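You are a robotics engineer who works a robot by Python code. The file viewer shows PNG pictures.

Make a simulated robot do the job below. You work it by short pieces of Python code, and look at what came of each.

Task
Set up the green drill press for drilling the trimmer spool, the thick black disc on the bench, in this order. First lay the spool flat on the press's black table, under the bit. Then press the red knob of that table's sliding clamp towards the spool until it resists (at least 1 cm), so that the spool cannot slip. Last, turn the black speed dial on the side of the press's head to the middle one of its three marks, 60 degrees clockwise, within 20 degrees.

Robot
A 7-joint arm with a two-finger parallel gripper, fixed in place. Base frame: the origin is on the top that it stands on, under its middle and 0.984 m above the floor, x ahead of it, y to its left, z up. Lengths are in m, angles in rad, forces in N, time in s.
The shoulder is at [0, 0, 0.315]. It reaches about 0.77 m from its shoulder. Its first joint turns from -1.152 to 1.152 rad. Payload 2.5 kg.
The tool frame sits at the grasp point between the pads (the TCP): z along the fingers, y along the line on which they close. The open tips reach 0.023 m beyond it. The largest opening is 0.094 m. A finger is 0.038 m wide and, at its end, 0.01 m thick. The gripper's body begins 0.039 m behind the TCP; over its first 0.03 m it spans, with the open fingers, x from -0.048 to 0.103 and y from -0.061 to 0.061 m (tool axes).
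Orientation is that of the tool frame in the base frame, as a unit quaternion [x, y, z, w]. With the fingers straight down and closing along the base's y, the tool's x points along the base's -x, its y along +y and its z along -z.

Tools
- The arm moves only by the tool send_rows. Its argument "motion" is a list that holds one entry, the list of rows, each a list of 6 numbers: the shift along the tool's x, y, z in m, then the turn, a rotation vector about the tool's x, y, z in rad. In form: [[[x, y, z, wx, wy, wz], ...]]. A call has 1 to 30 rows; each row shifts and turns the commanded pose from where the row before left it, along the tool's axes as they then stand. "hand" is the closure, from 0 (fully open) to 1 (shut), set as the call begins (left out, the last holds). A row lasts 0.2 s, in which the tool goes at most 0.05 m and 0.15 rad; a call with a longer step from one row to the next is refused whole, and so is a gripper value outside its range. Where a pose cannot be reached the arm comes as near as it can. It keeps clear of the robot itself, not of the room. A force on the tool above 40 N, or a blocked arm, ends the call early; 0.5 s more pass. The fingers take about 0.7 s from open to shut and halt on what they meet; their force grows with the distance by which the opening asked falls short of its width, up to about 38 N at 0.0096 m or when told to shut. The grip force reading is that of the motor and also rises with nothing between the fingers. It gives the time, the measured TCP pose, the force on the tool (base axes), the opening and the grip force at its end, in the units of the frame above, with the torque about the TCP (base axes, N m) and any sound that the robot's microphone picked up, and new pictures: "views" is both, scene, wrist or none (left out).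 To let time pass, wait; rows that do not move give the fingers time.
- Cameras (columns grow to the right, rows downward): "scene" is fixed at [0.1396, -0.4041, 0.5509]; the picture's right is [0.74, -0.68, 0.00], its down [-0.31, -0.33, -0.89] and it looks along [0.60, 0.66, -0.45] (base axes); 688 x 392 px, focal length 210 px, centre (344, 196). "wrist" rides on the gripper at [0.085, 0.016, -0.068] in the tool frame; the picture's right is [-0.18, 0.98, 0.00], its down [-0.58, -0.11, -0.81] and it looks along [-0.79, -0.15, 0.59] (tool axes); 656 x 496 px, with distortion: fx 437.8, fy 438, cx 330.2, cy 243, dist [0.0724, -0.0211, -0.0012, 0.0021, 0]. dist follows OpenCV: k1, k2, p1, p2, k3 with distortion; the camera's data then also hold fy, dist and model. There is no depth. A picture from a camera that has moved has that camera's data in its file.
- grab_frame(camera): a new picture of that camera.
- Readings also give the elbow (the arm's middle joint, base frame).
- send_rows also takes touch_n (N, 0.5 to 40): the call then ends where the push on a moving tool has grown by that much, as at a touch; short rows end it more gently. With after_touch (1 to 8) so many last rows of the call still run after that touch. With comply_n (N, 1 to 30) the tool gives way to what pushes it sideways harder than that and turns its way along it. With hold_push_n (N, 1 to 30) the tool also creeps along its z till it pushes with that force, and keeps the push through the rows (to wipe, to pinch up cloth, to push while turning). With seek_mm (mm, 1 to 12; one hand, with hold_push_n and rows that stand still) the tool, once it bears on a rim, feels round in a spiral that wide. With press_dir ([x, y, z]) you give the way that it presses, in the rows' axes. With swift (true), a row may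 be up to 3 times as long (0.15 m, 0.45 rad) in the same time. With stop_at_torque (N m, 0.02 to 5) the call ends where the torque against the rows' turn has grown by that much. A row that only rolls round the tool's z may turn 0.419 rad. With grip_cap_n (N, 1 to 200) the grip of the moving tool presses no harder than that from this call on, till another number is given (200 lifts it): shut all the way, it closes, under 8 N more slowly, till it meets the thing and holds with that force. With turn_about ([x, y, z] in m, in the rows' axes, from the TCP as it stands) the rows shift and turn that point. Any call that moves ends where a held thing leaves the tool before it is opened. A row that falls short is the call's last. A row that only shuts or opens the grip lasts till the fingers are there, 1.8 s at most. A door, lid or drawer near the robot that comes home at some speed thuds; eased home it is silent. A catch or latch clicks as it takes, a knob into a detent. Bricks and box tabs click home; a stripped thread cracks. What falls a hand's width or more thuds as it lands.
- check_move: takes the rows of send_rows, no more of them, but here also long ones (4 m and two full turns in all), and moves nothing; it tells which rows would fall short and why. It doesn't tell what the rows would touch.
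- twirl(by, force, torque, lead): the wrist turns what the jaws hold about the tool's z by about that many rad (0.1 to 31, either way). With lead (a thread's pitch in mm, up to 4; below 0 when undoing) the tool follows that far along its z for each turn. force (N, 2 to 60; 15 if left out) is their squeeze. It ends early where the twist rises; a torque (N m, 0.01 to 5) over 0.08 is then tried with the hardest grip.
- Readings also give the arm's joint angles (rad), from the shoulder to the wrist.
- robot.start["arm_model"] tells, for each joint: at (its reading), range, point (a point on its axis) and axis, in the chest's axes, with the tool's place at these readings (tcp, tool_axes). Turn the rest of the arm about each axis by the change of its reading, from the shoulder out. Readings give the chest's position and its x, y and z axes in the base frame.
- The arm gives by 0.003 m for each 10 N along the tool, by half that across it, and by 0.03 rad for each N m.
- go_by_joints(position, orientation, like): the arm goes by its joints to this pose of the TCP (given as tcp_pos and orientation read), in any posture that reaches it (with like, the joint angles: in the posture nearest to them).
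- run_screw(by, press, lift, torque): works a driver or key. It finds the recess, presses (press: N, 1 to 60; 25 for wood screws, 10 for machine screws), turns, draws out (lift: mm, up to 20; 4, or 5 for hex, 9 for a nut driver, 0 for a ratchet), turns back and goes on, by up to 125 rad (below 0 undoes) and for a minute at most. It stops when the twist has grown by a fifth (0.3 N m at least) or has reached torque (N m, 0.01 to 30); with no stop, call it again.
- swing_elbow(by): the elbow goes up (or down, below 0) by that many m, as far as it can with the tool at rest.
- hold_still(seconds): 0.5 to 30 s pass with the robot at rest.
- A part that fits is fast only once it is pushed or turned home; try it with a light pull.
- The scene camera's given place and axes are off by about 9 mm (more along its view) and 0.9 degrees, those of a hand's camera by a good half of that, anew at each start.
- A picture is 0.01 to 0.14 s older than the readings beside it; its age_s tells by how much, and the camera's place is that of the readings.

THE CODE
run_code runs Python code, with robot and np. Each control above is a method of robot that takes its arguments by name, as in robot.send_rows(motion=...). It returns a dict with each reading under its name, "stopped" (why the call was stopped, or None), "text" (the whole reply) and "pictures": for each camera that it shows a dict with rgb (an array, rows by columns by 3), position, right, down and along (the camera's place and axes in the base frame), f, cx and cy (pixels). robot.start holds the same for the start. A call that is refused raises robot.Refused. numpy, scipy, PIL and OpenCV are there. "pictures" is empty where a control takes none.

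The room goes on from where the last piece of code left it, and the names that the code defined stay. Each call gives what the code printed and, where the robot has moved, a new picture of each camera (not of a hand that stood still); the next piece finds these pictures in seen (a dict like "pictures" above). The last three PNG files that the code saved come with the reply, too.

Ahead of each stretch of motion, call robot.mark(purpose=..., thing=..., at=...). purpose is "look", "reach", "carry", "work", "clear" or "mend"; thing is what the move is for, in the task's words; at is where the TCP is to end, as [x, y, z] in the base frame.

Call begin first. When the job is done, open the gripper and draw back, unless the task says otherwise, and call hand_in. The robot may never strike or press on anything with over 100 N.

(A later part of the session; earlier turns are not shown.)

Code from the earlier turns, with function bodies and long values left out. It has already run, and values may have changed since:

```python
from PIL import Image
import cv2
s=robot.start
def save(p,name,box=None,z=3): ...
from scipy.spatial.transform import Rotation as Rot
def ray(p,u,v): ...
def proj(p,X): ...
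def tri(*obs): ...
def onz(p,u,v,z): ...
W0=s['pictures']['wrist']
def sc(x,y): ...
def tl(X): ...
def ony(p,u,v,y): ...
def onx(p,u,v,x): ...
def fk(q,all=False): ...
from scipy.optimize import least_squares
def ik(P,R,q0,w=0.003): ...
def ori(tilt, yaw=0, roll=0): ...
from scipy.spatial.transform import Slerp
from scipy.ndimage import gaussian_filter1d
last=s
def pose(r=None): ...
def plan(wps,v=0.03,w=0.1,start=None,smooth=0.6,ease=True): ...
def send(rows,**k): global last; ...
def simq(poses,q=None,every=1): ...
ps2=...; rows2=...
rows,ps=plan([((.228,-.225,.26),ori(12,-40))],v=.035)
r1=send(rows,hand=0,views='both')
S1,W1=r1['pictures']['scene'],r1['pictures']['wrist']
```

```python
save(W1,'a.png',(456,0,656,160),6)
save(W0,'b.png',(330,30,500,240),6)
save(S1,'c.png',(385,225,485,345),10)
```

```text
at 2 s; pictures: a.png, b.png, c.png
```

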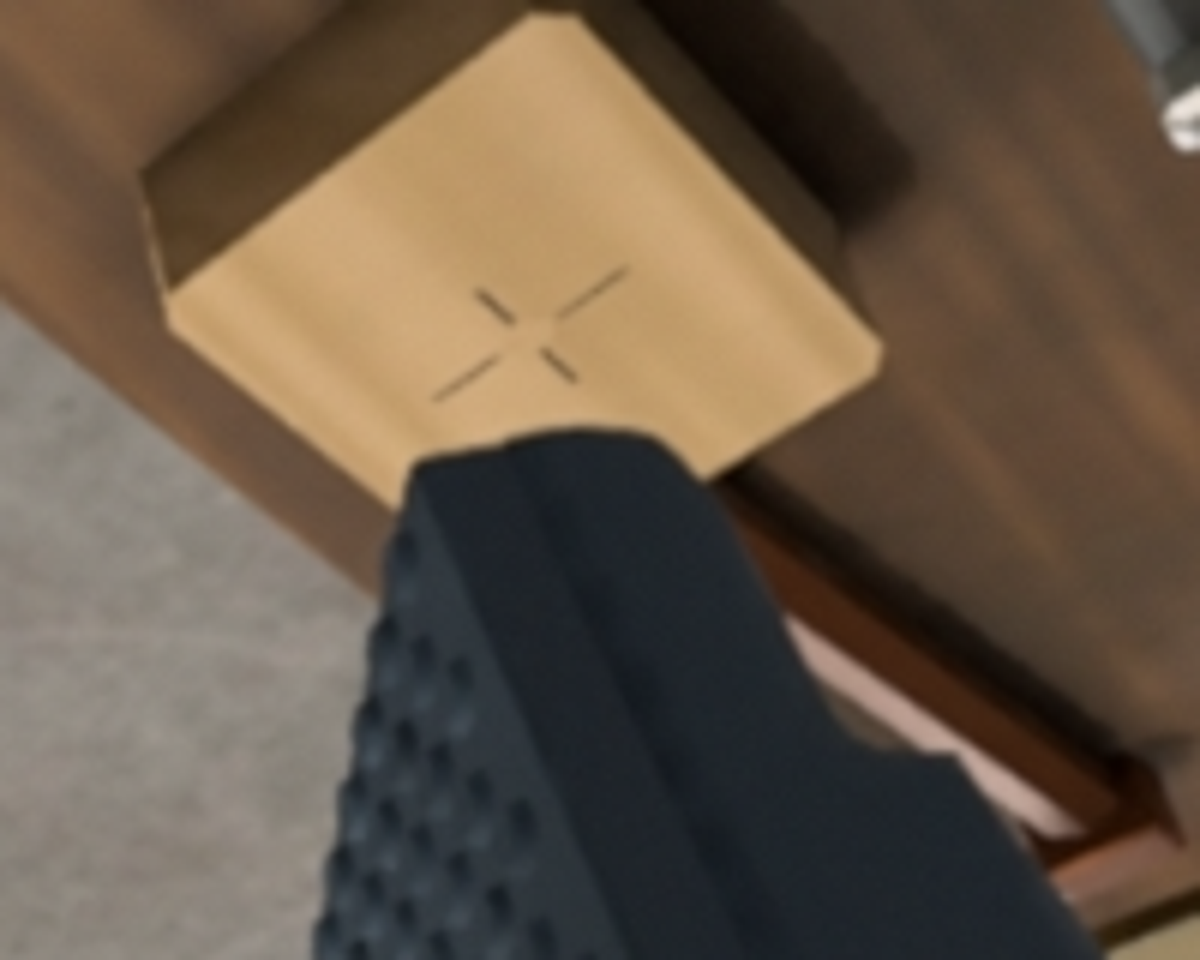

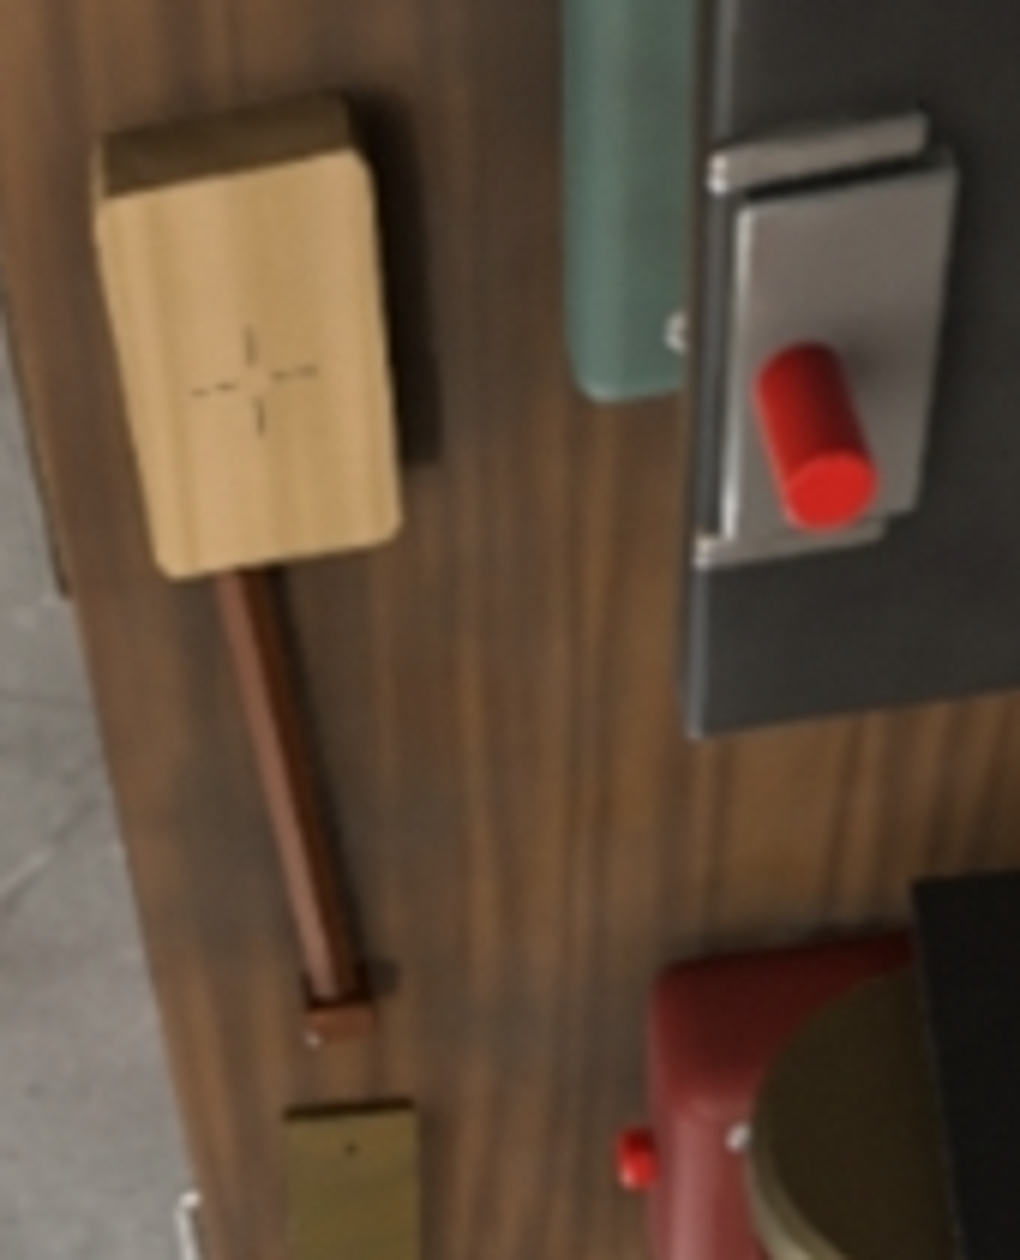

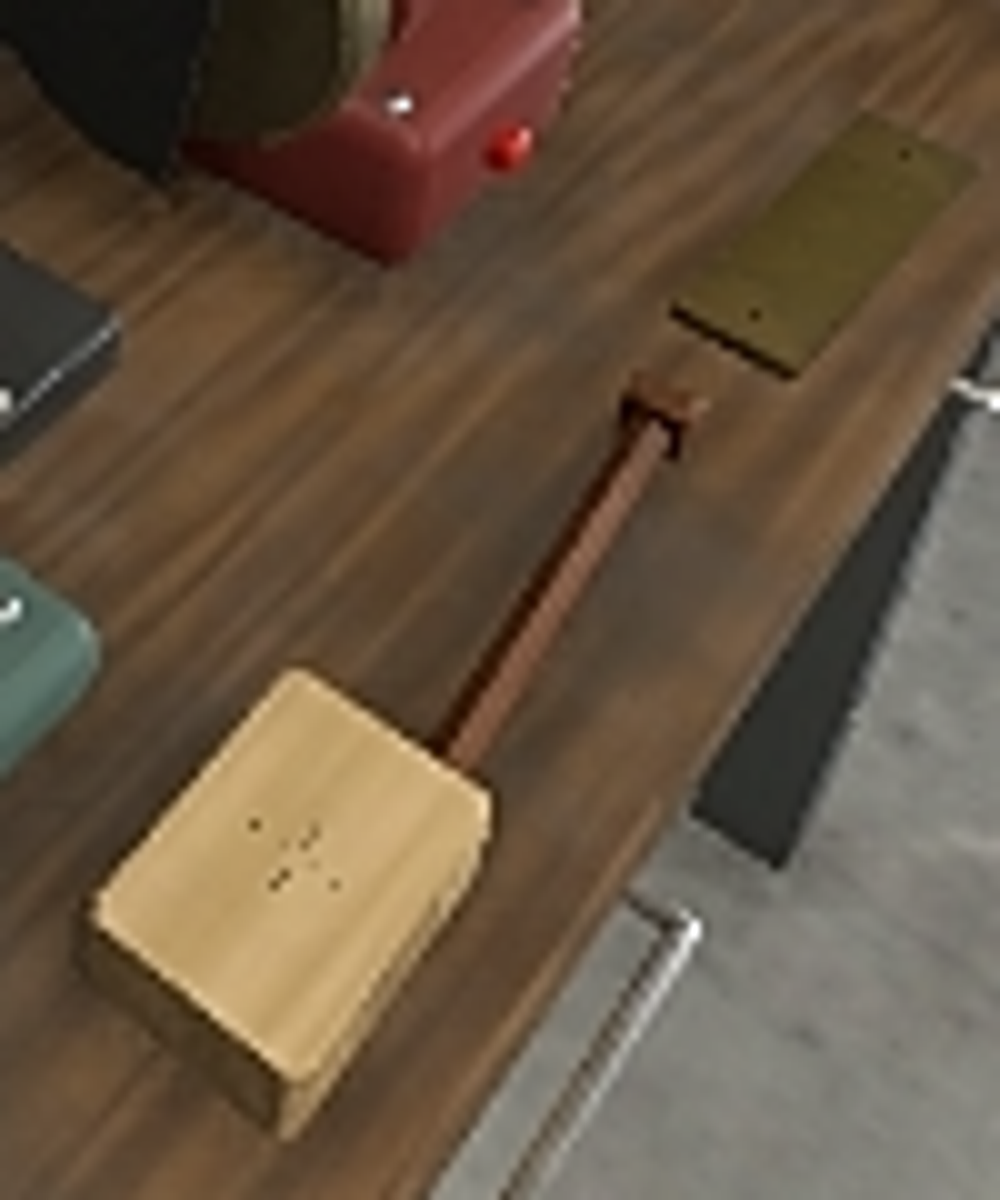

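```python
FR={'0':s,'1':r1}
def fix(r,cam,par):
    p=dict(r['pictures'][cam])
    if cam=='scene': dt=par[0:3];dR=Rot.from_rotvec(par[3:6]).as_matrix()
    else:
        R=pose(r)[1];dt=R@par[6:9];dR=Rot.from_rotvec(R@par[9:12]).as_matrix()
    p['position']=p['position']+dt
    for k in('right','down','along'):p[k]=dR@p[k]
    return p
def w0(x,y):return('W0',330+x/6,30+y/6)
def w1(x,y):return('W1',456+x/6,y/6)
def sa(x,y):return('S0',385+x/10,225+y/10)
def sb(x,y):return('S0',285+x/9,195+y/9)
OB={'cross':[sa(294,855),w0(255,381),w1(529,336)],'bnf':[sa(295,1080),w0(100,207),w1(168,310)],'bnb':[sa(96,910),w0(360,157),w1(553,15)],
'bfb':[sa(298,668),w0(396,532),w1(881,360)],'bff':[sa(492,805),w0(166,573)],'bbot':[sa(287,1138),w0(98,143),w1(140,188)],
'hole':[sa(755,315),w0(351,1148)],'gb':[sa(510,148),w0(635,1158)],'gs':[sa(400,103),w0(738,1137)],'tFR':[sb(1003,556),w0(697,738)],'knob':[sb(776,577),w0(831,490)],
'jawBL':[sb(620,693),w0(955,166)],'jawBR':[sb(820,565),w0(916,510)],'railFL':[sb(710,800),w0(718,170)],'railFR':[sb(900,630),w0(706,550)]}
for n,a,b in [('T_rn',(955,428),(150,660)),('T_rf',(760,383),(1275,560)),('T_s1',(917,355),(190,748)),('T_s2',(868,352),(392,730)),('T_s3',(782,347),(940,687)),('T_s4',(755,345),(1207,671))]:
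    OB[n]=[('S0',a[0]/3.5,a[1]/3.5),('W0',b[0]/2,b[1]/2)]
OB['T_f1']=[('S0',1116/3.5,473/3.5),('S1',180+399/4,60+1122/4)]
OB['T_f2']=[('S0',1215/3.5,455/3.5),('S1',180+466/4,60+1110/4)]
def cam(k,par): return fix(FR[k[1:]],'scene' if k[0]=='S' else 'wrist',par)
def ba(extra=None):
    names=list(OB);X0=[]
    for n in names:
        if n.startswith('T_'): X0.append([0.02,-0.03,-0.04])
        else: X0.append(tri(*[(cam(k,np.zeros(12)),u,v) for k,u,v in OB[n]])[0])
    sig=np.r_[[.006]*3,[.01]*3,[.003]*3,[.006]*3]
    def f(x):
        par=x[:12];X=dict(zip(names,x[12:].reshape(-1,3)));res=[par/sig];C={}
        for n in names:
            for k,u,v in OB[n]:
                if k not in C:C[k]=cam(k,par)
                P=X[n]
                if n.startswith('T_'):
                    t,R=pose(FR[k[1:]]);P=t+R@P
                res.append((proj(C[k],P)[0]-[u,v])/(0.6 if k[0]=='S' else 1.0))
        for a,b in(('T_s1','T_s4'),('T_s2','T_s3'),('T_rn','T_rf')):
            res.append((X[a]-X[b]*[1,-1,1])/.0005)
        res.append((X['T_f1']-X['T_f2']*[-1,1,1])/.0005)
        if extra: res.append(np.array(extra(X)))
        return np.concatenate(res)
    r=least_squares(f,np.r_[np.zeros(12),np.ravel(X0)],loss='soft_l1',x_scale=0.01)
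    print('rms',np.sqrt(np.mean(r.fun**2)),'max',np.abs(r.fun).max(),'par',r.x[:12])
    return r.x[:12],dict(zip(names,r.x[12:].reshape(-1,3)))
par,X=ba()
for n in X:print(n,X[n])
SC=cam('S1',par)
zt=X['tFR'][2]
for n,a in [('BL',(133,555)),('FL',(562,942)),('BR',(580,292)),('fenceL',(298,612)),('fenceR',(668,370))]: print(n,onz(SC,*sb(*a)[1:],zt))
for z in(.17,.18,.19,.2):print(onz(SC,*sb(564,412)[1:],z))
save(S1,'a.png',(200,220,340,370),8)
save(S1,'b.png',(295,135,345,185),20)
```

```text
rms 0.4580222101641161 max 2.0414861430514155 par [-0.0037 -0.0122 -0.0043 -0.0044  0.0153 -0.0113  0.0056 -0.0015 -0.0014
 -0.0003 -0.0008  0.0011]
cross [ 0.5647 -0.2651 -0.059 ]
bnf [ 0.5065 -0.2992 -0.0585]
bnb [ 0.5068 -0.2331 -0.0595]
bfb [ 0.6243 -0.2312 -0.061 ]
bff [ 0.6246 -0.298  -0.0596]
bbot [ 0.5083 -0.2998 -0.0893]
hole [ 0.9312 -0.2656 -0.0819]
gb [ 0.911  -0.1628 -0.0447]
gs [ 0.8563 -0.1343 -0.0065]
tFR [ 0.5878 -0.1678  0.0772]
knob [ 0.4804 -0.1524  0.127 ]
jawBL [ 0.4414 -0.1254  0.0863]
jawBR [ 0.5518 -0.1157  0.054 ]
railFL [ 0.4347 -0.1695  0.083 ]
railFR [ 0.526  -0.1687  0.0847]
T_rn [ 0.0263 -0.0468 -0.034 ]
T_rf [ 0.0263  0.0469 -0.0341]
T_s1 [ 0.0269 -0.0393 -0.0429]
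T_s2 [ 0.0269 -0.0216 -0.0428]
T_s3 [ 0.0269  0.0216 -0.0426]
T_s4 [ 0.027   0.0393 -0.0426]
T_f1 [ 0.01   -0.062  -0.0276]
T_f2 [-0.01   -0.062  -0.0275]
BL [0.3692 0.039  0.0772]
FL [ 0.3735 -0.1699  0.0772]
BR [0.5874 0.0408 0.0772]
fenceL [ 0.3945 -0.0217  0.0772]
fenceR [ 0.5764 -0.0196  0.0772]
[ 0.4516 -0.09    0.17  ]
[ 0.4433 -0.0986  0.18  ]
[ 0.4349 -0.1073  0.19  ]
[ 0.4265 -0.116   0.2   ]
at 2 s; pictures: a.png, b.png
```

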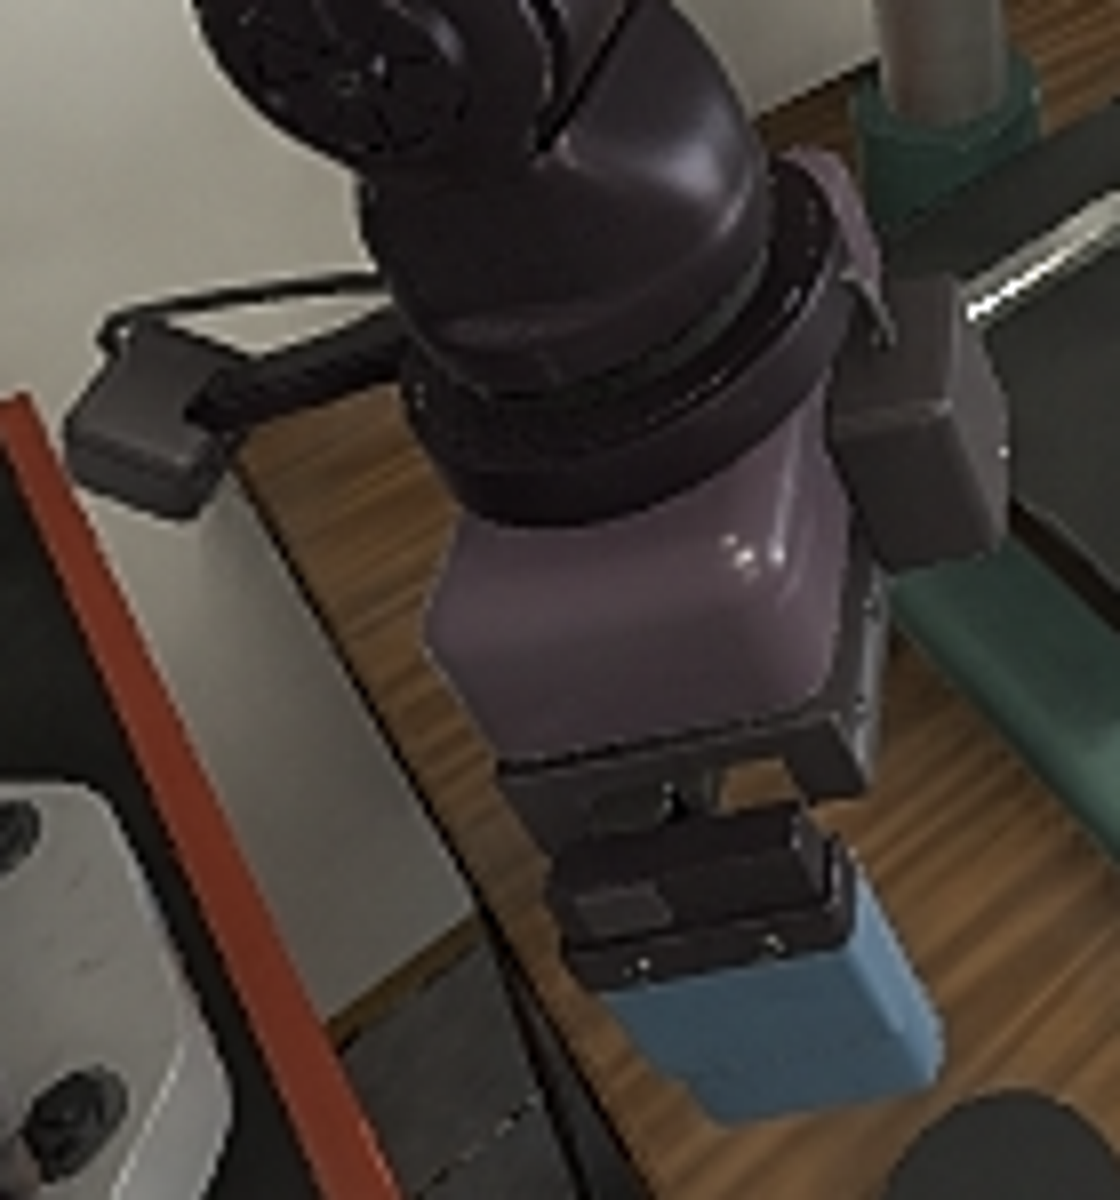

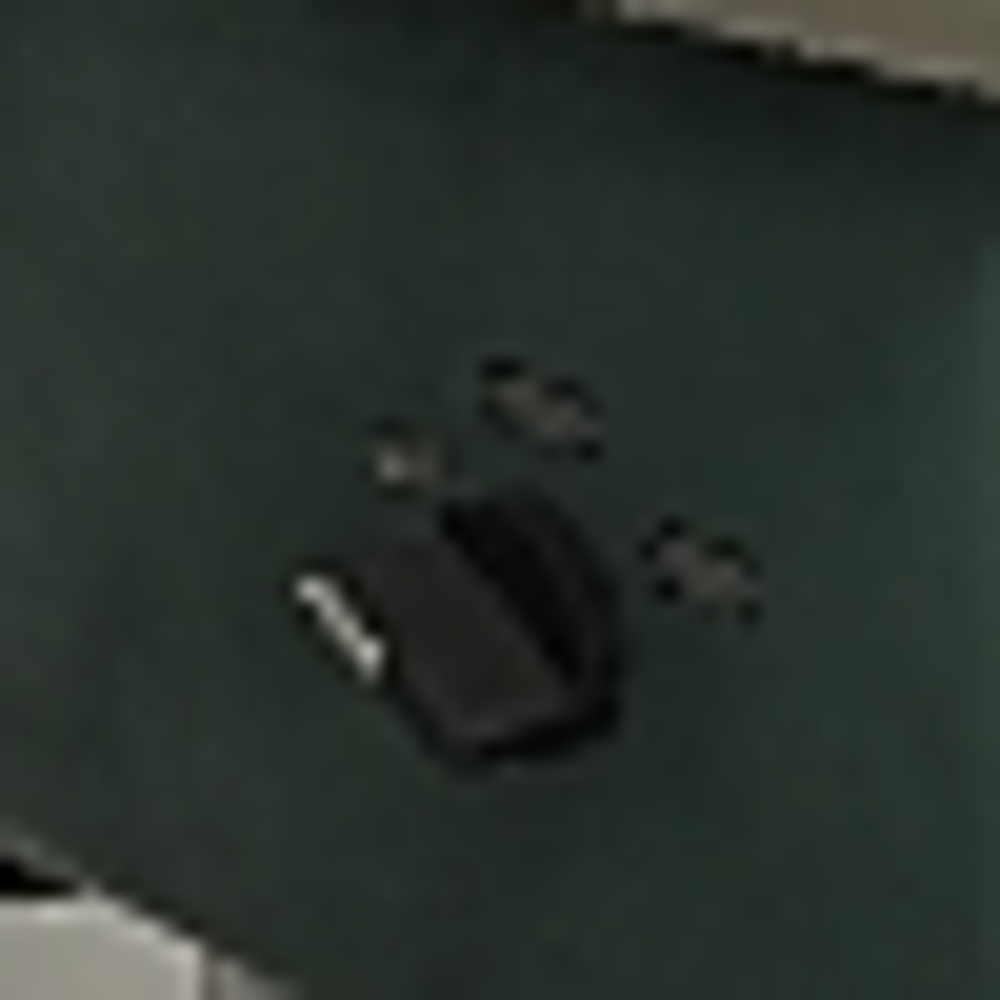

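```python
del OB['jawBR']
par,X=ba();SC=cam('S1',par)
print({n:X[n] for n in('cross','bbot','tFR','knob','hole')})
pts=[(420,260),(330,290),(270,360),(240,450),(238,520),(500,285),(548,350),(570,450),(570,540),(553,610)]
def circ(P):
    A=np.c_[2*P[:,0],2*P[:,1],np.ones(len(P))];c=np.linalg.lstsq(A,(P[:,:2]**2).sum(1),rcond=None)[0]
    r=np.sqrt(c[2]+c[0]**2+c[1]**2);return c[:2],r,np.std(np.linalg.norm(P[:,:2]-c[:2],axis=1))
for z in(-.065,-.055,-.045):
    print(z,circ(np.array([onz(SC,285+x/10,330+y/10,z) for x,y in pts])))
t,R=pose(r1)
def ontool(p,u,v,y,r):
    t,R=pose(r);o,d=ray(p,u,v);o=R.T@(o-t);d=R.T@d;return o+d*(y-o[1])/d[1]
for n,a,y in [('box near top',(940,405),-.013),('box far top',(948,278),.013),('box near bot',(1000,548),-.013),('box far bot',(1004,420),.013),('rail',(866,795),-.047),('cam1',(65,440),.0),('cam2',(80,490),0),('cam3',(185,520),0),('cable',(100,335),.02)]:
    print(n,ontool(SC,200+a[0]/8,220+a[1]/8,y,r1))
rows,ps=plan([((.243,-.178,.03),ori(28,-36))],v=.035)
q=simq(ps,every=2)
print(robot.check_move(motion=[rows])['text'])
```

```text
rms 0.4088923135201845 max 2.041017300460272 par [-0.0039 -0.0122 -0.0041 -0.0041  0.0152 -0.0126  0.0055 -0.0015 -0.0015
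  0.     -0.0006  0.001 ]
{'cross': array([ 0.565 , -0.2653, -0.0594]), 'bbot': array([ 0.5085, -0.3   , -0.0896]), 'tFR': array([ 0.5887, -0.1677,  0.0764]), 'knob': array([ 0.4808, -0.1524,  0.1266]), 'hole': array([ 0.9345, -0.2657, -0.0845])}
-0.065 (array([ 0.2678, -0.2053]), np.float64(0.04136400621277233), np.float64(0.0015114334855303578))
-0.055 (array([ 0.2656, -0.2088]), np.float64(0.040687850815742305), np.float64(0.0014867268866763492))
-0.045 (array([ 0.2635, -0.2122]), np.float64(0.04001169541871109), np.float64(0.001462020287822319))
box near top [-0.0457 -0.013  -0.0753]
box far top [-0.046   0.013  -0.0773]
box near bot [-0.0464 -0.013  -0.0409]
box far bot [-0.0468  0.013  -0.0421]
rail [-0.0247 -0.047  -0.0343]
cam1 [ 0.0984  0.     -0.0925]
cam2 [ 0.1018  0.     -0.0813]
cam3 [ 0.0889  0.     -0.07  ]
cable [ 0.1008  0.02   -0.0965]
[ 0.228 -0.221  0.242] [ 0.77  0.1  -0.01  2.3   0.04  0.52 -0.12] 0.0
[ 0.233 -0.208  0.177] [ 0.78  0.26  0.04  2.43  0.08  0.15 -0.14] 0.0
[ 0.237 -0.195  0.111] [ 0.78  0.52  0.08  2.48  0.07 -0.24 -0.13] 0.0
[ 0.242 -0.181  0.046] [ 0.74  0.82  0.09  2.46  0.07 -0.61 -0.13] 0.0
[ 0.243 -0.178  0.03 ] [ 0.73  0.9   0.09  2.44  0.07 -0.69 -0.13] 0.0
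every row is in reach
at 2 s; pictures: scene, wrist
```

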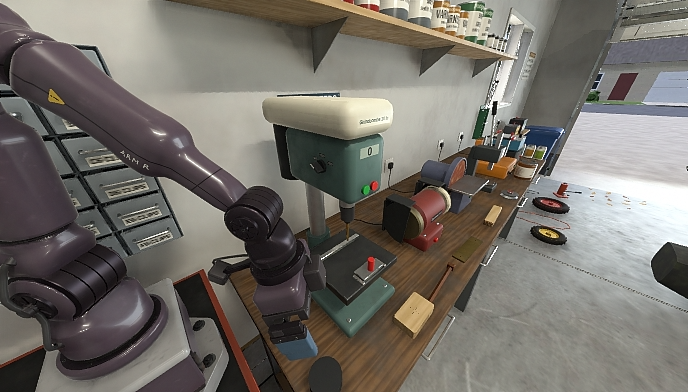

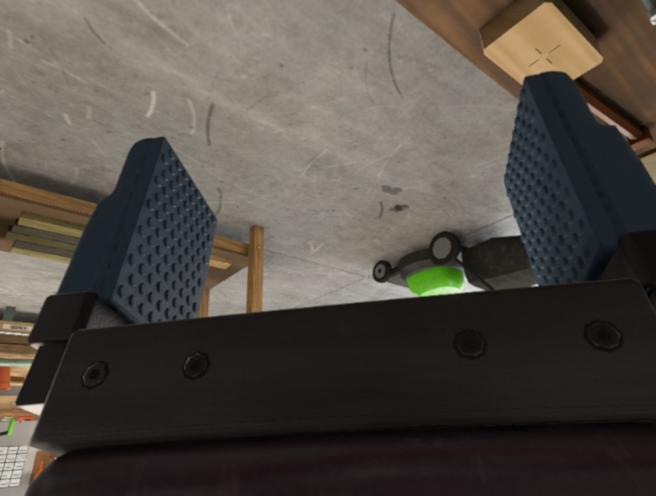

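```python
for a in [(203,270),(258,392)]: print('cart',onz(SC,*a,0.0))
for a in [(226,270),(294,392)]: print('bench',onz(SC,*a,-.088))
print(circ(np.array([onz(SC,285+x/10,330+y/10,-.055) for x,y in [(420,260),(330,290),(270,360),(240,450),(500,285),(548,350),(570,450)]])))
def boxpts(x,y,z,n=5):
    return np.array([[a,b,c] for a in np.linspace(*x,n) for b in np.linspace(*y,n) for c in np.linspace(*z,n)])
def handmodel(w):
    return {'f+':np.r_[boxpts((-.019,.019),(w/2,w/2+.010),(0,.023)),boxpts((-.019,.019),(w/2,w/2+.015),(-.045,0.003))],
     'f-':np.r_[boxpts((-.019,.019),(-w/2-.010,-w/2),(0,.023)),boxpts((-.019,.019),(-w/2-.015,-w/2),(-.045,0.003))],
     'body':boxpts((-.027,.027),(-.048,.048),(-.09,-.035),9),'box':boxpts((-.048,-.027),(-.014,.014),(-.078,-.04),7),
     'cam':np.r_[boxpts((.082,.103),(.0,.036),(-.085,-.061)),boxpts((.08,.108),(.002,.038),(-.098,-.072))],
     'wrist':boxpts((-.038,.038),(-.04,.04),(-.2,-.09))}
def ext(P,R,w=.094):
    for k,v in handmodel(w).items():
        W=np.array(P)+v@R.T;print(' ',k,W.min(0),W.max(0),'lowest',W[W[:,2].argmin()])
hd=lambda y:np.array([np.cos(np.radians(y)),np.sin(np.radians(y)),0])
C=np.array([.268,-.204,0])
P=C-0.03*hd(-40)+[0,0,.015];print(P);ext(P,ori(32,-40))
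P2=C-0.01*hd(-40)+[0,0,-.05];print(P2);ext(P2,ori(50,-40))
rows,ps=plan([(P,ori(32,-40)),(P2,ori(50,-40))],v=.035)
q=simq(ps,every=2)
print(robot.check_move(motion=[rows])['text'])
```

```text
cart [0.137 0.287 0.   ]
cart [ 0.1378 -0.1536  0.    ]
bench [ 0.2028  0.3375 -0.088 ]
bench [ 0.1996 -0.1695 -0.088 ]
(array([ 0.2671, -0.2059]), np.float64(0.03871016597111021), np.float64(0.00025431582613134857))
[ 0.245  -0.1847  0.015 ]
  f+ [ 0.2446 -0.1669 -0.0146] [ 0.3033 -0.1115  0.0632] lowest [ 0.2722 -0.1462 -0.0146]
  f- [ 0.1746 -0.2466 -0.0146] [ 0.2365 -0.195   0.0632] lowest [ 0.2054 -0.2259 -0.0146]
  body [ 0.1601 -0.2243  0.0304] [ 0.2792 -0.1026  0.1056] lowest [ 0.1824 -0.1948  0.0304]
  box [ 0.2219 -0.208   0.0632] [ 0.269  -0.1621  0.1066] lowest [ 0.2373 -0.1965  0.0632]
  cam [ 0.1364 -0.1192  0.0121] [ 0.1901 -0.0634  0.0557] lowest [ 0.1533 -0.1078  0.0121]
  wrist [ 0.1134 -0.2054  0.0712] [ 0.2589 -0.0652  0.2047] lowest [ 0.1581 -0.164   0.0712]
[ 0.2603 -0.1976 -0.05  ]
  f+ [ 0.2548 -0.1807 -0.0793] [ 0.3198 -0.1201 -0.0065] lowest [ 0.2947 -0.165  -0.0793]
  f- [ 0.1847 -0.2604 -0.0793] [ 0.253  -0.2036 -0.0065] lowest [ 0.2278 -0.2447 -0.0793]
  body [ 0.1634 -0.2283 -0.0482] [ 0.2839 -0.1053  0.0285] lowest [ 0.1957 -0.206  -0.0482]
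  box [ 0.2189 -0.2084 -0.0036] [ 0.2695 -0.1596  0.0369] lowest [ 0.2412 -0.1998 -0.0036]
  cam [ 0.1509 -0.1337 -0.0897] [ 0.2073 -0.0756 -0.0483] lowest [ 0.1738 -0.125  -0.0897]
  wrist [ 0.0986 -0.1996 -0.0213] [ 0.2519 -0.0527  0.1077] lowest [ 0.1631 -0.1682 -0.0213]
[ 0.228 -0.222  0.242] [ 0.77  0.1  -0.01  2.3   0.04  0.52 -0.11] 0.0
[ 0.233 -0.211  0.178] [ 0.76  0.26  0.02  2.43  0.07  0.14 -0.11] 0.0
[ 0.238 -0.201  0.114] [ 0.75  0.51  0.05  2.48  0.08 -0.27 -0.09] 0.0
[ 0.242 -0.191  0.051] [ 0.72  0.81  0.06  2.46  0.08 -0.64 -0.07] 0.0
[ 0.249 -0.188 -0.002] [ 0.7   1.09  0.06  2.37  0.08 -0.97 -0.05] 0.0
[ 0.258 -0.196 -0.04 ] [ 0.69  1.33  0.05  2.24  0.05 -1.26 -0.04] 0.0
[ 0.26  -0.198 -0.05 ] [ 0.69  1.39  0.05  2.2   0.05 -1.32 -0.04] 0.0
every row is in reach
at 2 s; pictures: scene, wrist
```

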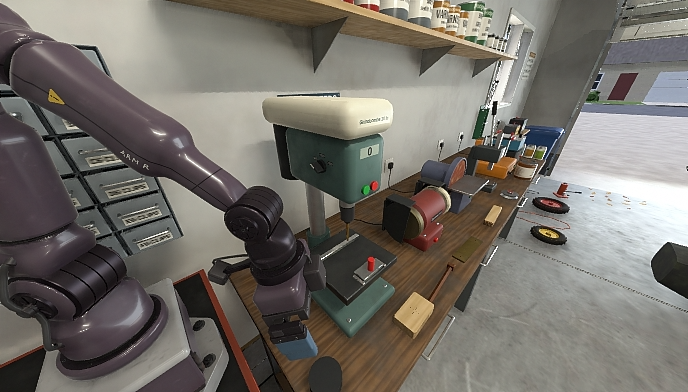

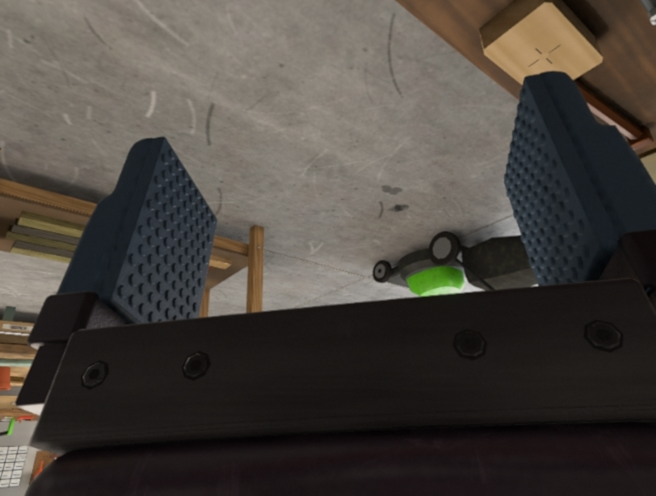

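```python
C=np.array([.267,-.2055,0])
P=C-0.027*hd(-40)+[0,0,.017]
cmd=(np.array((.228,-.225,.26)),ori(12,-40))
def go(wps,v=.03,w=.1,smooth=.6,ease=True,tail=0,**k):
    global cmd
    rows,ps=plan(wps,v=v,w=w,start=cmd,smooth=smooth,ease=ease)
    r=send(rows+[[0.]*6]*tail,**k)
    cmd=pose(r) if r['stopped'] else ps[-1]
    print('err',pose(r)[0]-ps[-1][0],Rot.from_matrix(pose(r)[1]@ps[-1][1].T).as_rotvec())
    return r
r2=go([(P,ori(32,-40))],v=.035,views='both')
FR['2']=r2
save(r2['pictures']['scene'],'a.png',(190,250,370,392),6)
save(r2['pictures']['wrist'],'b.png',(0,0,656,300),2)
```

```text
time: 4.5
tcp_pos: [0.247, -0.1883, 0.0143]
orientation: [0.328, 0.903, -0.097, 0.26]
force: [0.4, 0.4, -0.7]
torque: [-0.02, -0.01, 0.04]
grip_width: 0.094
gripper_force: 0.1
joint angles: [0.719, 0.997, 0.077, 2.396, 0.093, -0.815, -0.082]
elbow: [0.2005, -0.1753, 0.4576]
joints allow a turn about the tool's z of: [3.491, -5.061]
chest position: [0.0001, -0.0006, 0.3148]
chest axes: [[1.0, 0.0, 0.0], [0.0, 1.0, 0.0], [0.0, 0.0, 1.0]]
err [ 0.0007 -0.0002 -0.0027] [-0.006  0.    -0.   ]
at 4 s; pictures: scene, wrist, a.png, b.png
```

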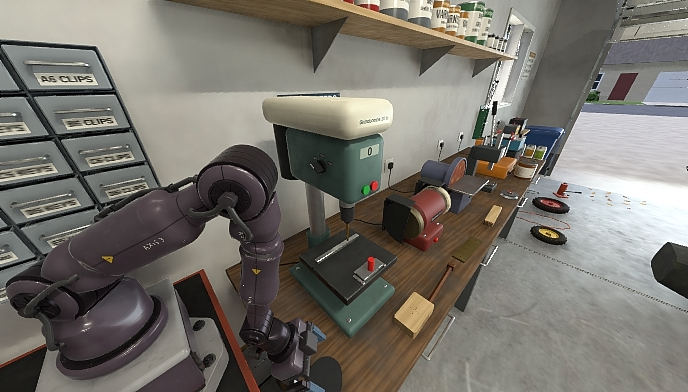

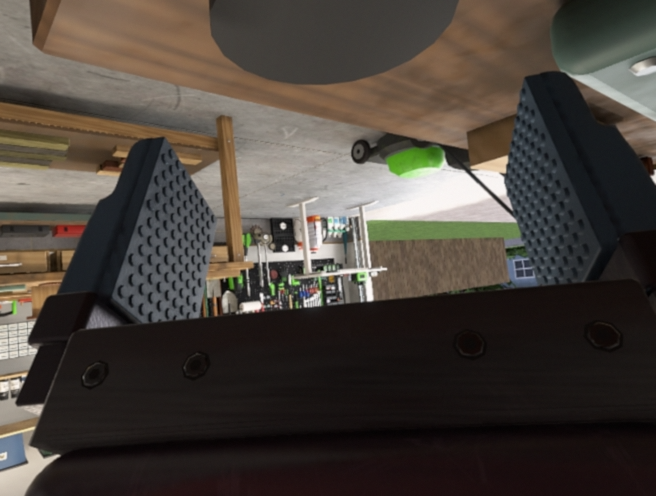

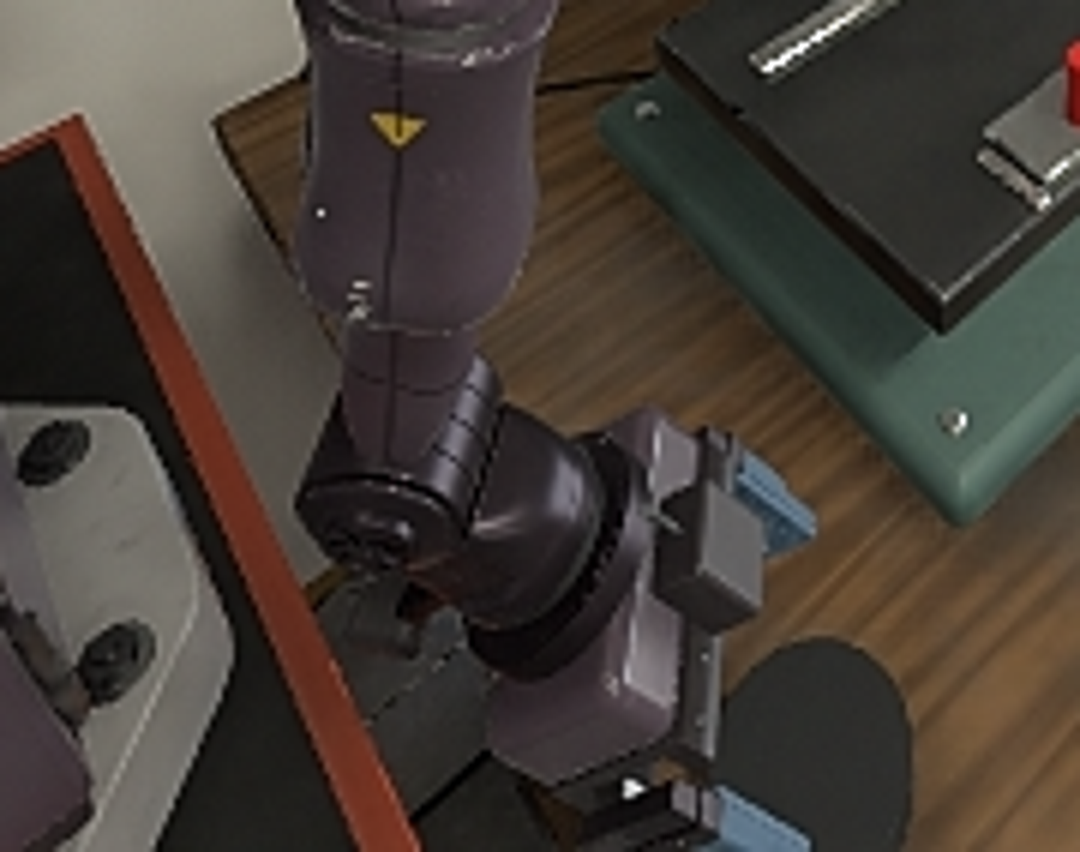

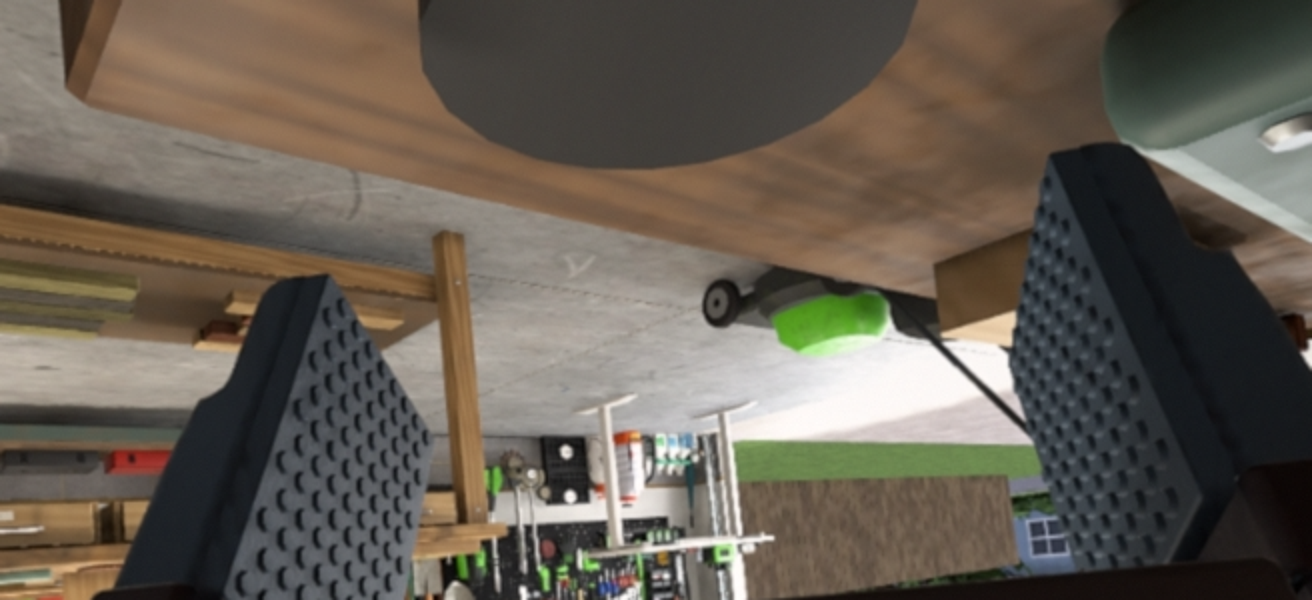

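```python
OB['bbot'].append(('W2',936/2,264/2));OB['bnf'].append(('W2',944/2,335/2))
OB['screwFL']=[('W2',1291/2,137/2),('S2',190+954/6,250+421/6)]
OB['T_b1']=[('S1',200+940/8,220+405/8),('S2',190+699/6,250+567/6)]
OB['T_b2']=[('S1',200+948/8,220+278/8),('S2',190+709/6,250+480/6)]
OB['T_b3']=[('S1',200+1000/8,220+548/8),('S2',190+759/6,250+613/6)]
OB['T_b4']=[('S1',200+1004/8,220+420/8),('S2',190+765/6,250+535/6)]
def extra(X):
    return np.r_[(X['T_b1']-X['T_b2']*[1,-1,1])/.001,(X['T_b3']-X['T_b4']*[1,-1,1])/.001,[(X[k][2]-X['cross'][2])/.0005 for k in('bnf','bnb','bfb','bff')],(X['railFL'][2]-X['railFR'][2])/.0005]
par,X=ba(extra);SC=cam('S1',par);WC=cam('W2',par)
for n in X:print(n,X[n])
sp=[(285+x/10,330+y/10) for x,y in [(420,260),(330,290),(270,360),(240,450),(500,285),(548,350),(570,450)]]
wp=[(x/2,y/2) for x,y in[(420,25),(422,68),(445,108),(490,142),(560,164),(640,169),(720,160),(800,130),(865,88),(905,40),(917,3)]]
for z in(-.065,-.06,-.055,-.05,-.045):
    print(z,circ(np.array([onz(SC,*a,z) for a in sp])),circ(np.array([onz(WC,*a,z) for a in wp])))
for z in(-.08,-.085,-.09):print('bench corner',onz(WC,85/2,100/2,z),onz(SC,294,392,z),onz(SC,401,392,z))
for a,y in [((330,277),-.047),((433,438),-.047),((1050,157),.047),((1008,360),.047),((222,628),-.047),((1200,495),.047)]:print(ontool(WC,a[0]/2,a[1]/2,y,r2))
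```

```text
rms 0.478134209859186 max 2.2183379981235403 par [-0.0043 -0.0123 -0.0015 -0.0007  0.0143 -0.0123  0.0061 -0.0015 -0.0047
 -0.003  -0.0018  0.0016]
cross [ 0.5635 -0.2635 -0.0538]
bnf [ 0.5055 -0.2979 -0.0537]
bnb [ 0.5054 -0.2315 -0.0538]
bfb [ 0.6214 -0.2296 -0.0539]
bff [ 0.623  -0.2966 -0.0538]
bbot [ 0.507  -0.2984 -0.0842]
hole [ 0.9303 -0.2642 -0.077 ]
gb [ 0.9103 -0.1617 -0.0396]
gs [ 0.8556 -0.1333 -0.0015]
tFR [ 0.5873 -0.1668  0.0818]
knob [ 0.4799 -0.1516  0.1314]
jawBL [ 0.4409 -0.1245  0.0911]
railFL [ 0.4338 -0.1687  0.0884]
railFR [ 0.5262 -0.1674  0.0884]
T_rn [ 0.0268 -0.0468 -0.0372]
T_rf [ 0.0268  0.047  -0.0375]
T_s1 [ 0.0273 -0.0394 -0.0461]
T_s2 [ 0.0274 -0.0216 -0.0461]
T_s3 [ 0.0274  0.0216 -0.046 ]
T_s4 [ 0.0274  0.0394 -0.0461]
T_f1 [ 0.0101 -0.0614 -0.0306]
T_f2 [-0.0101 -0.0614 -0.0306]
screwFL [ 0.3954 -0.1527 -0.0479]
T_b1 [-0.0462 -0.0139 -0.0798]
T_b2 [-0.0461  0.014  -0.0798]
T_b3 [-0.0464 -0.0136 -0.0455]
T_b4 [-0.0464  0.0131 -0.0455]
-0.065 (array([ 0.2702, -0.199 ]), np.float64(0.0395797017574895), np.float64(0.00025846592800351874)) (array([ 0.28  , -0.2194]), np.float64(0.04502338489589822), np.float64(0.00025069597184487866))
-0.06 (array([ 0.2691, -0.2008]), np.float64(0.03925758169355587), np.float64(0.0002563623987307651)) (array([ 0.2738, -0.2131]), np.float64(0.042567010485415946), np.float64(0.00023701856461585483))
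-0.055 (array([ 0.268 , -0.2026]), np.float64(0.03893546162962156), np.float64(0.00025425886945804125)) (array([ 0.2676, -0.2069]), np.float64(0.04011063607493834), np.float64(0.00022334115738681607))
-0.05 (array([ 0.2669, -0.2043]), np.float64(0.03861334156568834), np.float64(0.00025215534018529264)) (array([ 0.2614, -0.2007]), np.float64(0.03765426166445562), np.float64(0.00020966375015780487))
-0.045 (array([ 0.2658, -0.2061]), np.float64(0.03829122150175579), np.float64(0.00025005181091256756)) (array([ 0.2553, -0.1944]), np.float64(0.035197887253974006), np.float64(0.00019598634292876876))
bench corner [ 0.2035 -0.3164 -0.08  ] [ 0.1992 -0.1691 -0.08  ] [ 0.3798 -0.3401 -0.08  ]
bench corner [ 0.2052 -0.3263 -0.085 ] [ 0.1997 -0.1672 -0.085 ] [ 0.3817 -0.3394 -0.085 ]
bench corner [ 0.2069 -0.3362 -0.09  ] [ 0.2002 -0.1652 -0.09  ] [ 0.3836 -0.3388 -0.09  ]
[ 0.0192 -0.047   0.0233]
[-0.0163 -0.047   0.0235]
[0.019  0.047  0.0241]
[-0.0169  0.047   0.0247]
[ 0.0183 -0.047  -0.0296]
[ 0.0189  0.047  -0.0261]
at 4 s; pictures: none, as the robot has not moved
```

```python
C=np.array([.266,-.204,0])
Pg=C-0.009*hd(-40)+[-.0005,0,-.042]
wps=[(Pg+[-.003,.0025,.035],ori(40,-40)),(Pg,ori(50,-40))]
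rows,ps=plan(wps,v=.015,w=.07,start=cmd)
ok=True
for p,R in ps:
    W=p+handmodel(.094)['cam']@R.T
    d=np.hypot(np.maximum(W[:,0]-.138,0),np.maximum(W[:,2]-.003,0)).min();print(np.round(p,3),round(d,4));ok&=d>.005
chk=robot.check_move(motion=[rows])['text'];print(chk)
if ok and 'every row' in chk:
    r3=go(wps,v=.015,w=.07,views='both');FR['3']=r3
    save(r3['pictures']['scene'],'a.png',(230,290,370,392),7)
```

```text
[ 0.248 -0.19   0.012] 0.0148
[ 0.252 -0.193  0.001] 0.0088
[ 0.255 -0.196 -0.011] 0.007
[ 0.257 -0.197 -0.023] 0.0086
[ 0.258 -0.198 -0.036] 0.0102
[ 0.259 -0.198 -0.042] 0.0112
every row is in reach
time: 6.0
tcp_pos: [0.2595, -0.1979, -0.0434]
orientation: [0.31, 0.852, -0.145, 0.396]
force: [-0.9, -0.2, -0.6]
torque: [-0.03, -0.04, 0.01]
grip_width: 0.094
gripper_force: 0.1
joint angles: [0.705, 1.367, 0.059, 2.222, 0.044, -1.319, -0.054]
elbow: [0.2303, -0.1932, 0.3465]
joints allow a turn about the tool's z of: [3.491, -4.712]
chest position: [0.0001, -0.0006, 0.3148]
chest axes: [[1.0, 0.0, 0.0], [0.0, 1.0, 0.0], [0.0, 0.0, 1.0]]
err [ 0.0009  0.0003 -0.0014] [ 0.      0.0025 -0.0005]
at 6 s; pictures: scene, wrist, a.png
```

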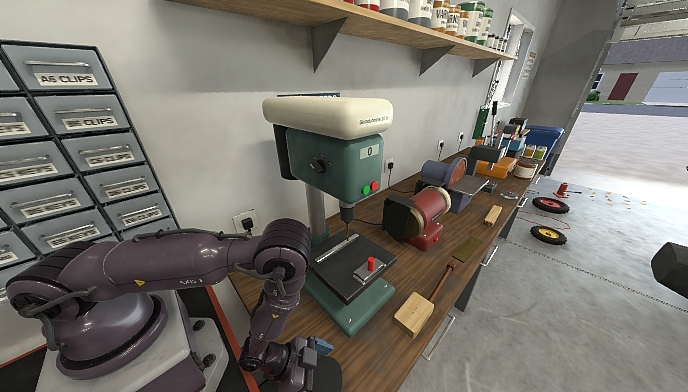

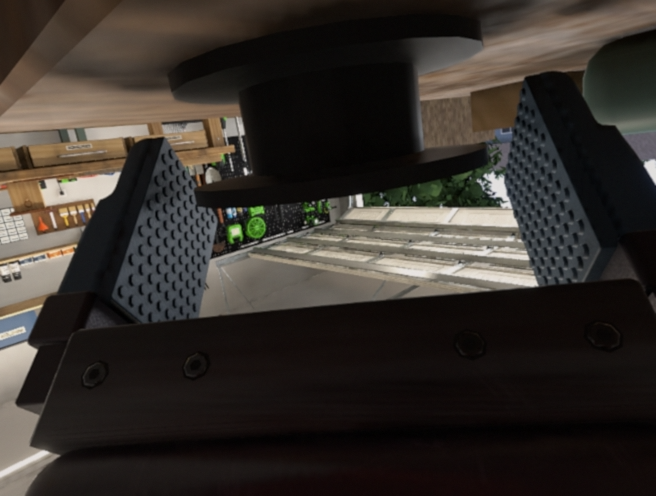

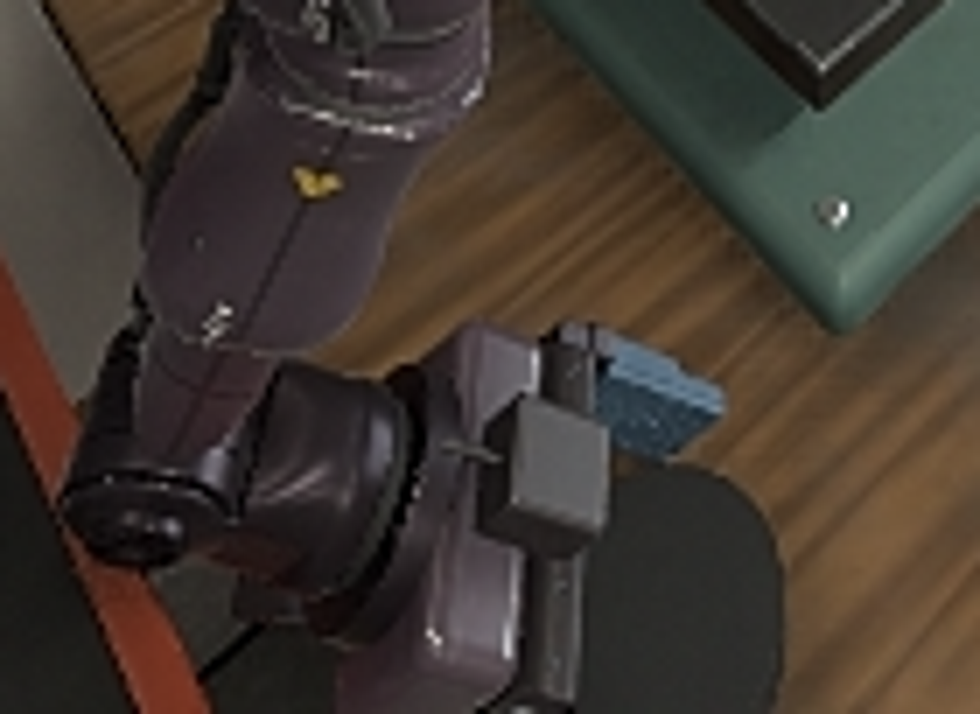

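```python
def overlay(p,lines,name,box=None,z=2,gamma=1.0):
    im=(255*(p['rgb']/255.)**gamma).astype(np.uint8)
    box=box or (0,0,im.shape[1],im.shape[0])
    im=cv2.resize(im[box[1]:box[3],box[0]:box[2]],None,fx=z,fy=z,interpolation=cv2.INTER_CUBIC).copy()
    for L in lines:
        uv=(proj(p,np.array(L,float))-box[:2])*z
        for a in uv:
            if np.all(np.abs(a)<1e4):cv2.circle(im,(int(a[0]),int(a[1])),1,(255,255,0),-1)
    Image.fromarray(im).save(name)
def ring(c,r,z,n=60):
    a=np.linspace(0,2*np.pi,n);return np.c_[c[0]+r*np.cos(a),c[1]+r*np.sin(a),np.full(n,z)]
WC=cam('W3',par)
overlay(WC,[ring(C,.039,-.053),ring(C,.039,-.084)],'a.png',(100,0,600,300),2.5,.55)
```

```text
at 6 s; pictures: a.png
```

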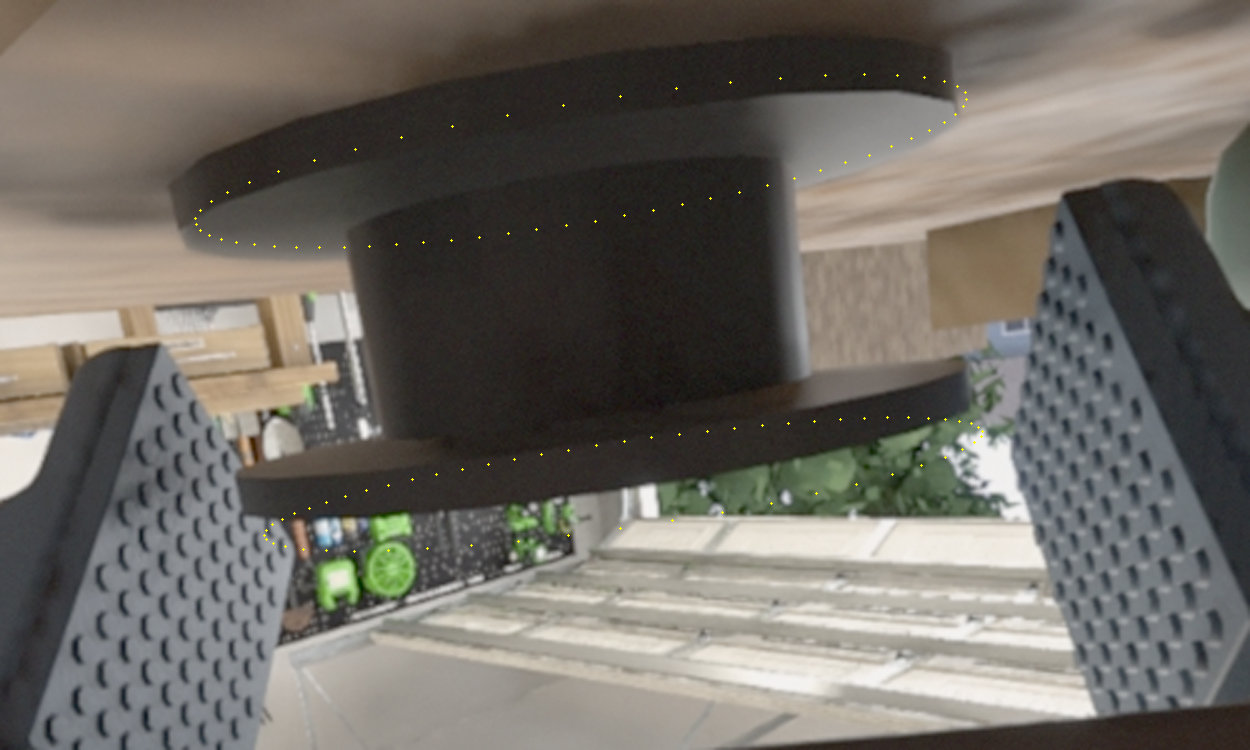

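```python
lat=np.array([.643,.766,0])
Pg2=cmd[0]+0.0025*hd(-40)-0.0017*lat+[0,0,-.003]
go([(Pg2,None)],ease=False)
r4=send([[0.]*6]*2,hand=1,views='both');FR['4']=r4
```

```text
time: 6.5
tcp_pos: [0.2598, -0.2001, -0.0469]
orientation: [0.31, 0.852, -0.145, 0.395]
force: [0.3, -0.5, -0.3]
torque: [0.01, 0.02, 0.01]
grip_width: 0.094
gripper_force: 0.0
joint angles: [0.71, 1.374, 0.054, 2.206, 0.035, -1.307, -0.052]
elbow: [0.2284, -0.1933, 0.3483]
joints allow a turn about the tool's z of: [3.316, -4.712]
chest position: [0.0001, -0.0006, 0.3148]
chest axes: [[1.0, 0.0, 0.0], [0.0, 1.0, 0.0], [0.0, 0.0, 1.0]]
err [ 0.0004  0.001  -0.0019] [ 0.0007  0.0042 -0.0008]
time: 7.5
tcp_pos: [0.2596, -0.2001, -0.0468]
orientation: [0.31, 0.852, -0.145, 0.396]
force: [0.5, 0.8, 0.2]
mean force: [0.04, 0.21, -0.12]
torque: [-0.02, -0.02, -0.01]
grip_width: 0.0785
gripper_force: 37.8
joint angles: [0.71, 1.374, 0.054, 2.206, 0.037, -1.309, -0.052]
elbow: [0.2284, -0.1933, 0.3483]
joints allow a turn about the tool's z of: [3.316, -4.712]
chest position: [0.0001, -0.0006, 0.3148]
chest axes: [[1.0, 0.0, 0.0], [0.0, 1.0, 0.0], [0.0, 0.0, 1.0]]
at 8 s; pictures: scene, wrist
```

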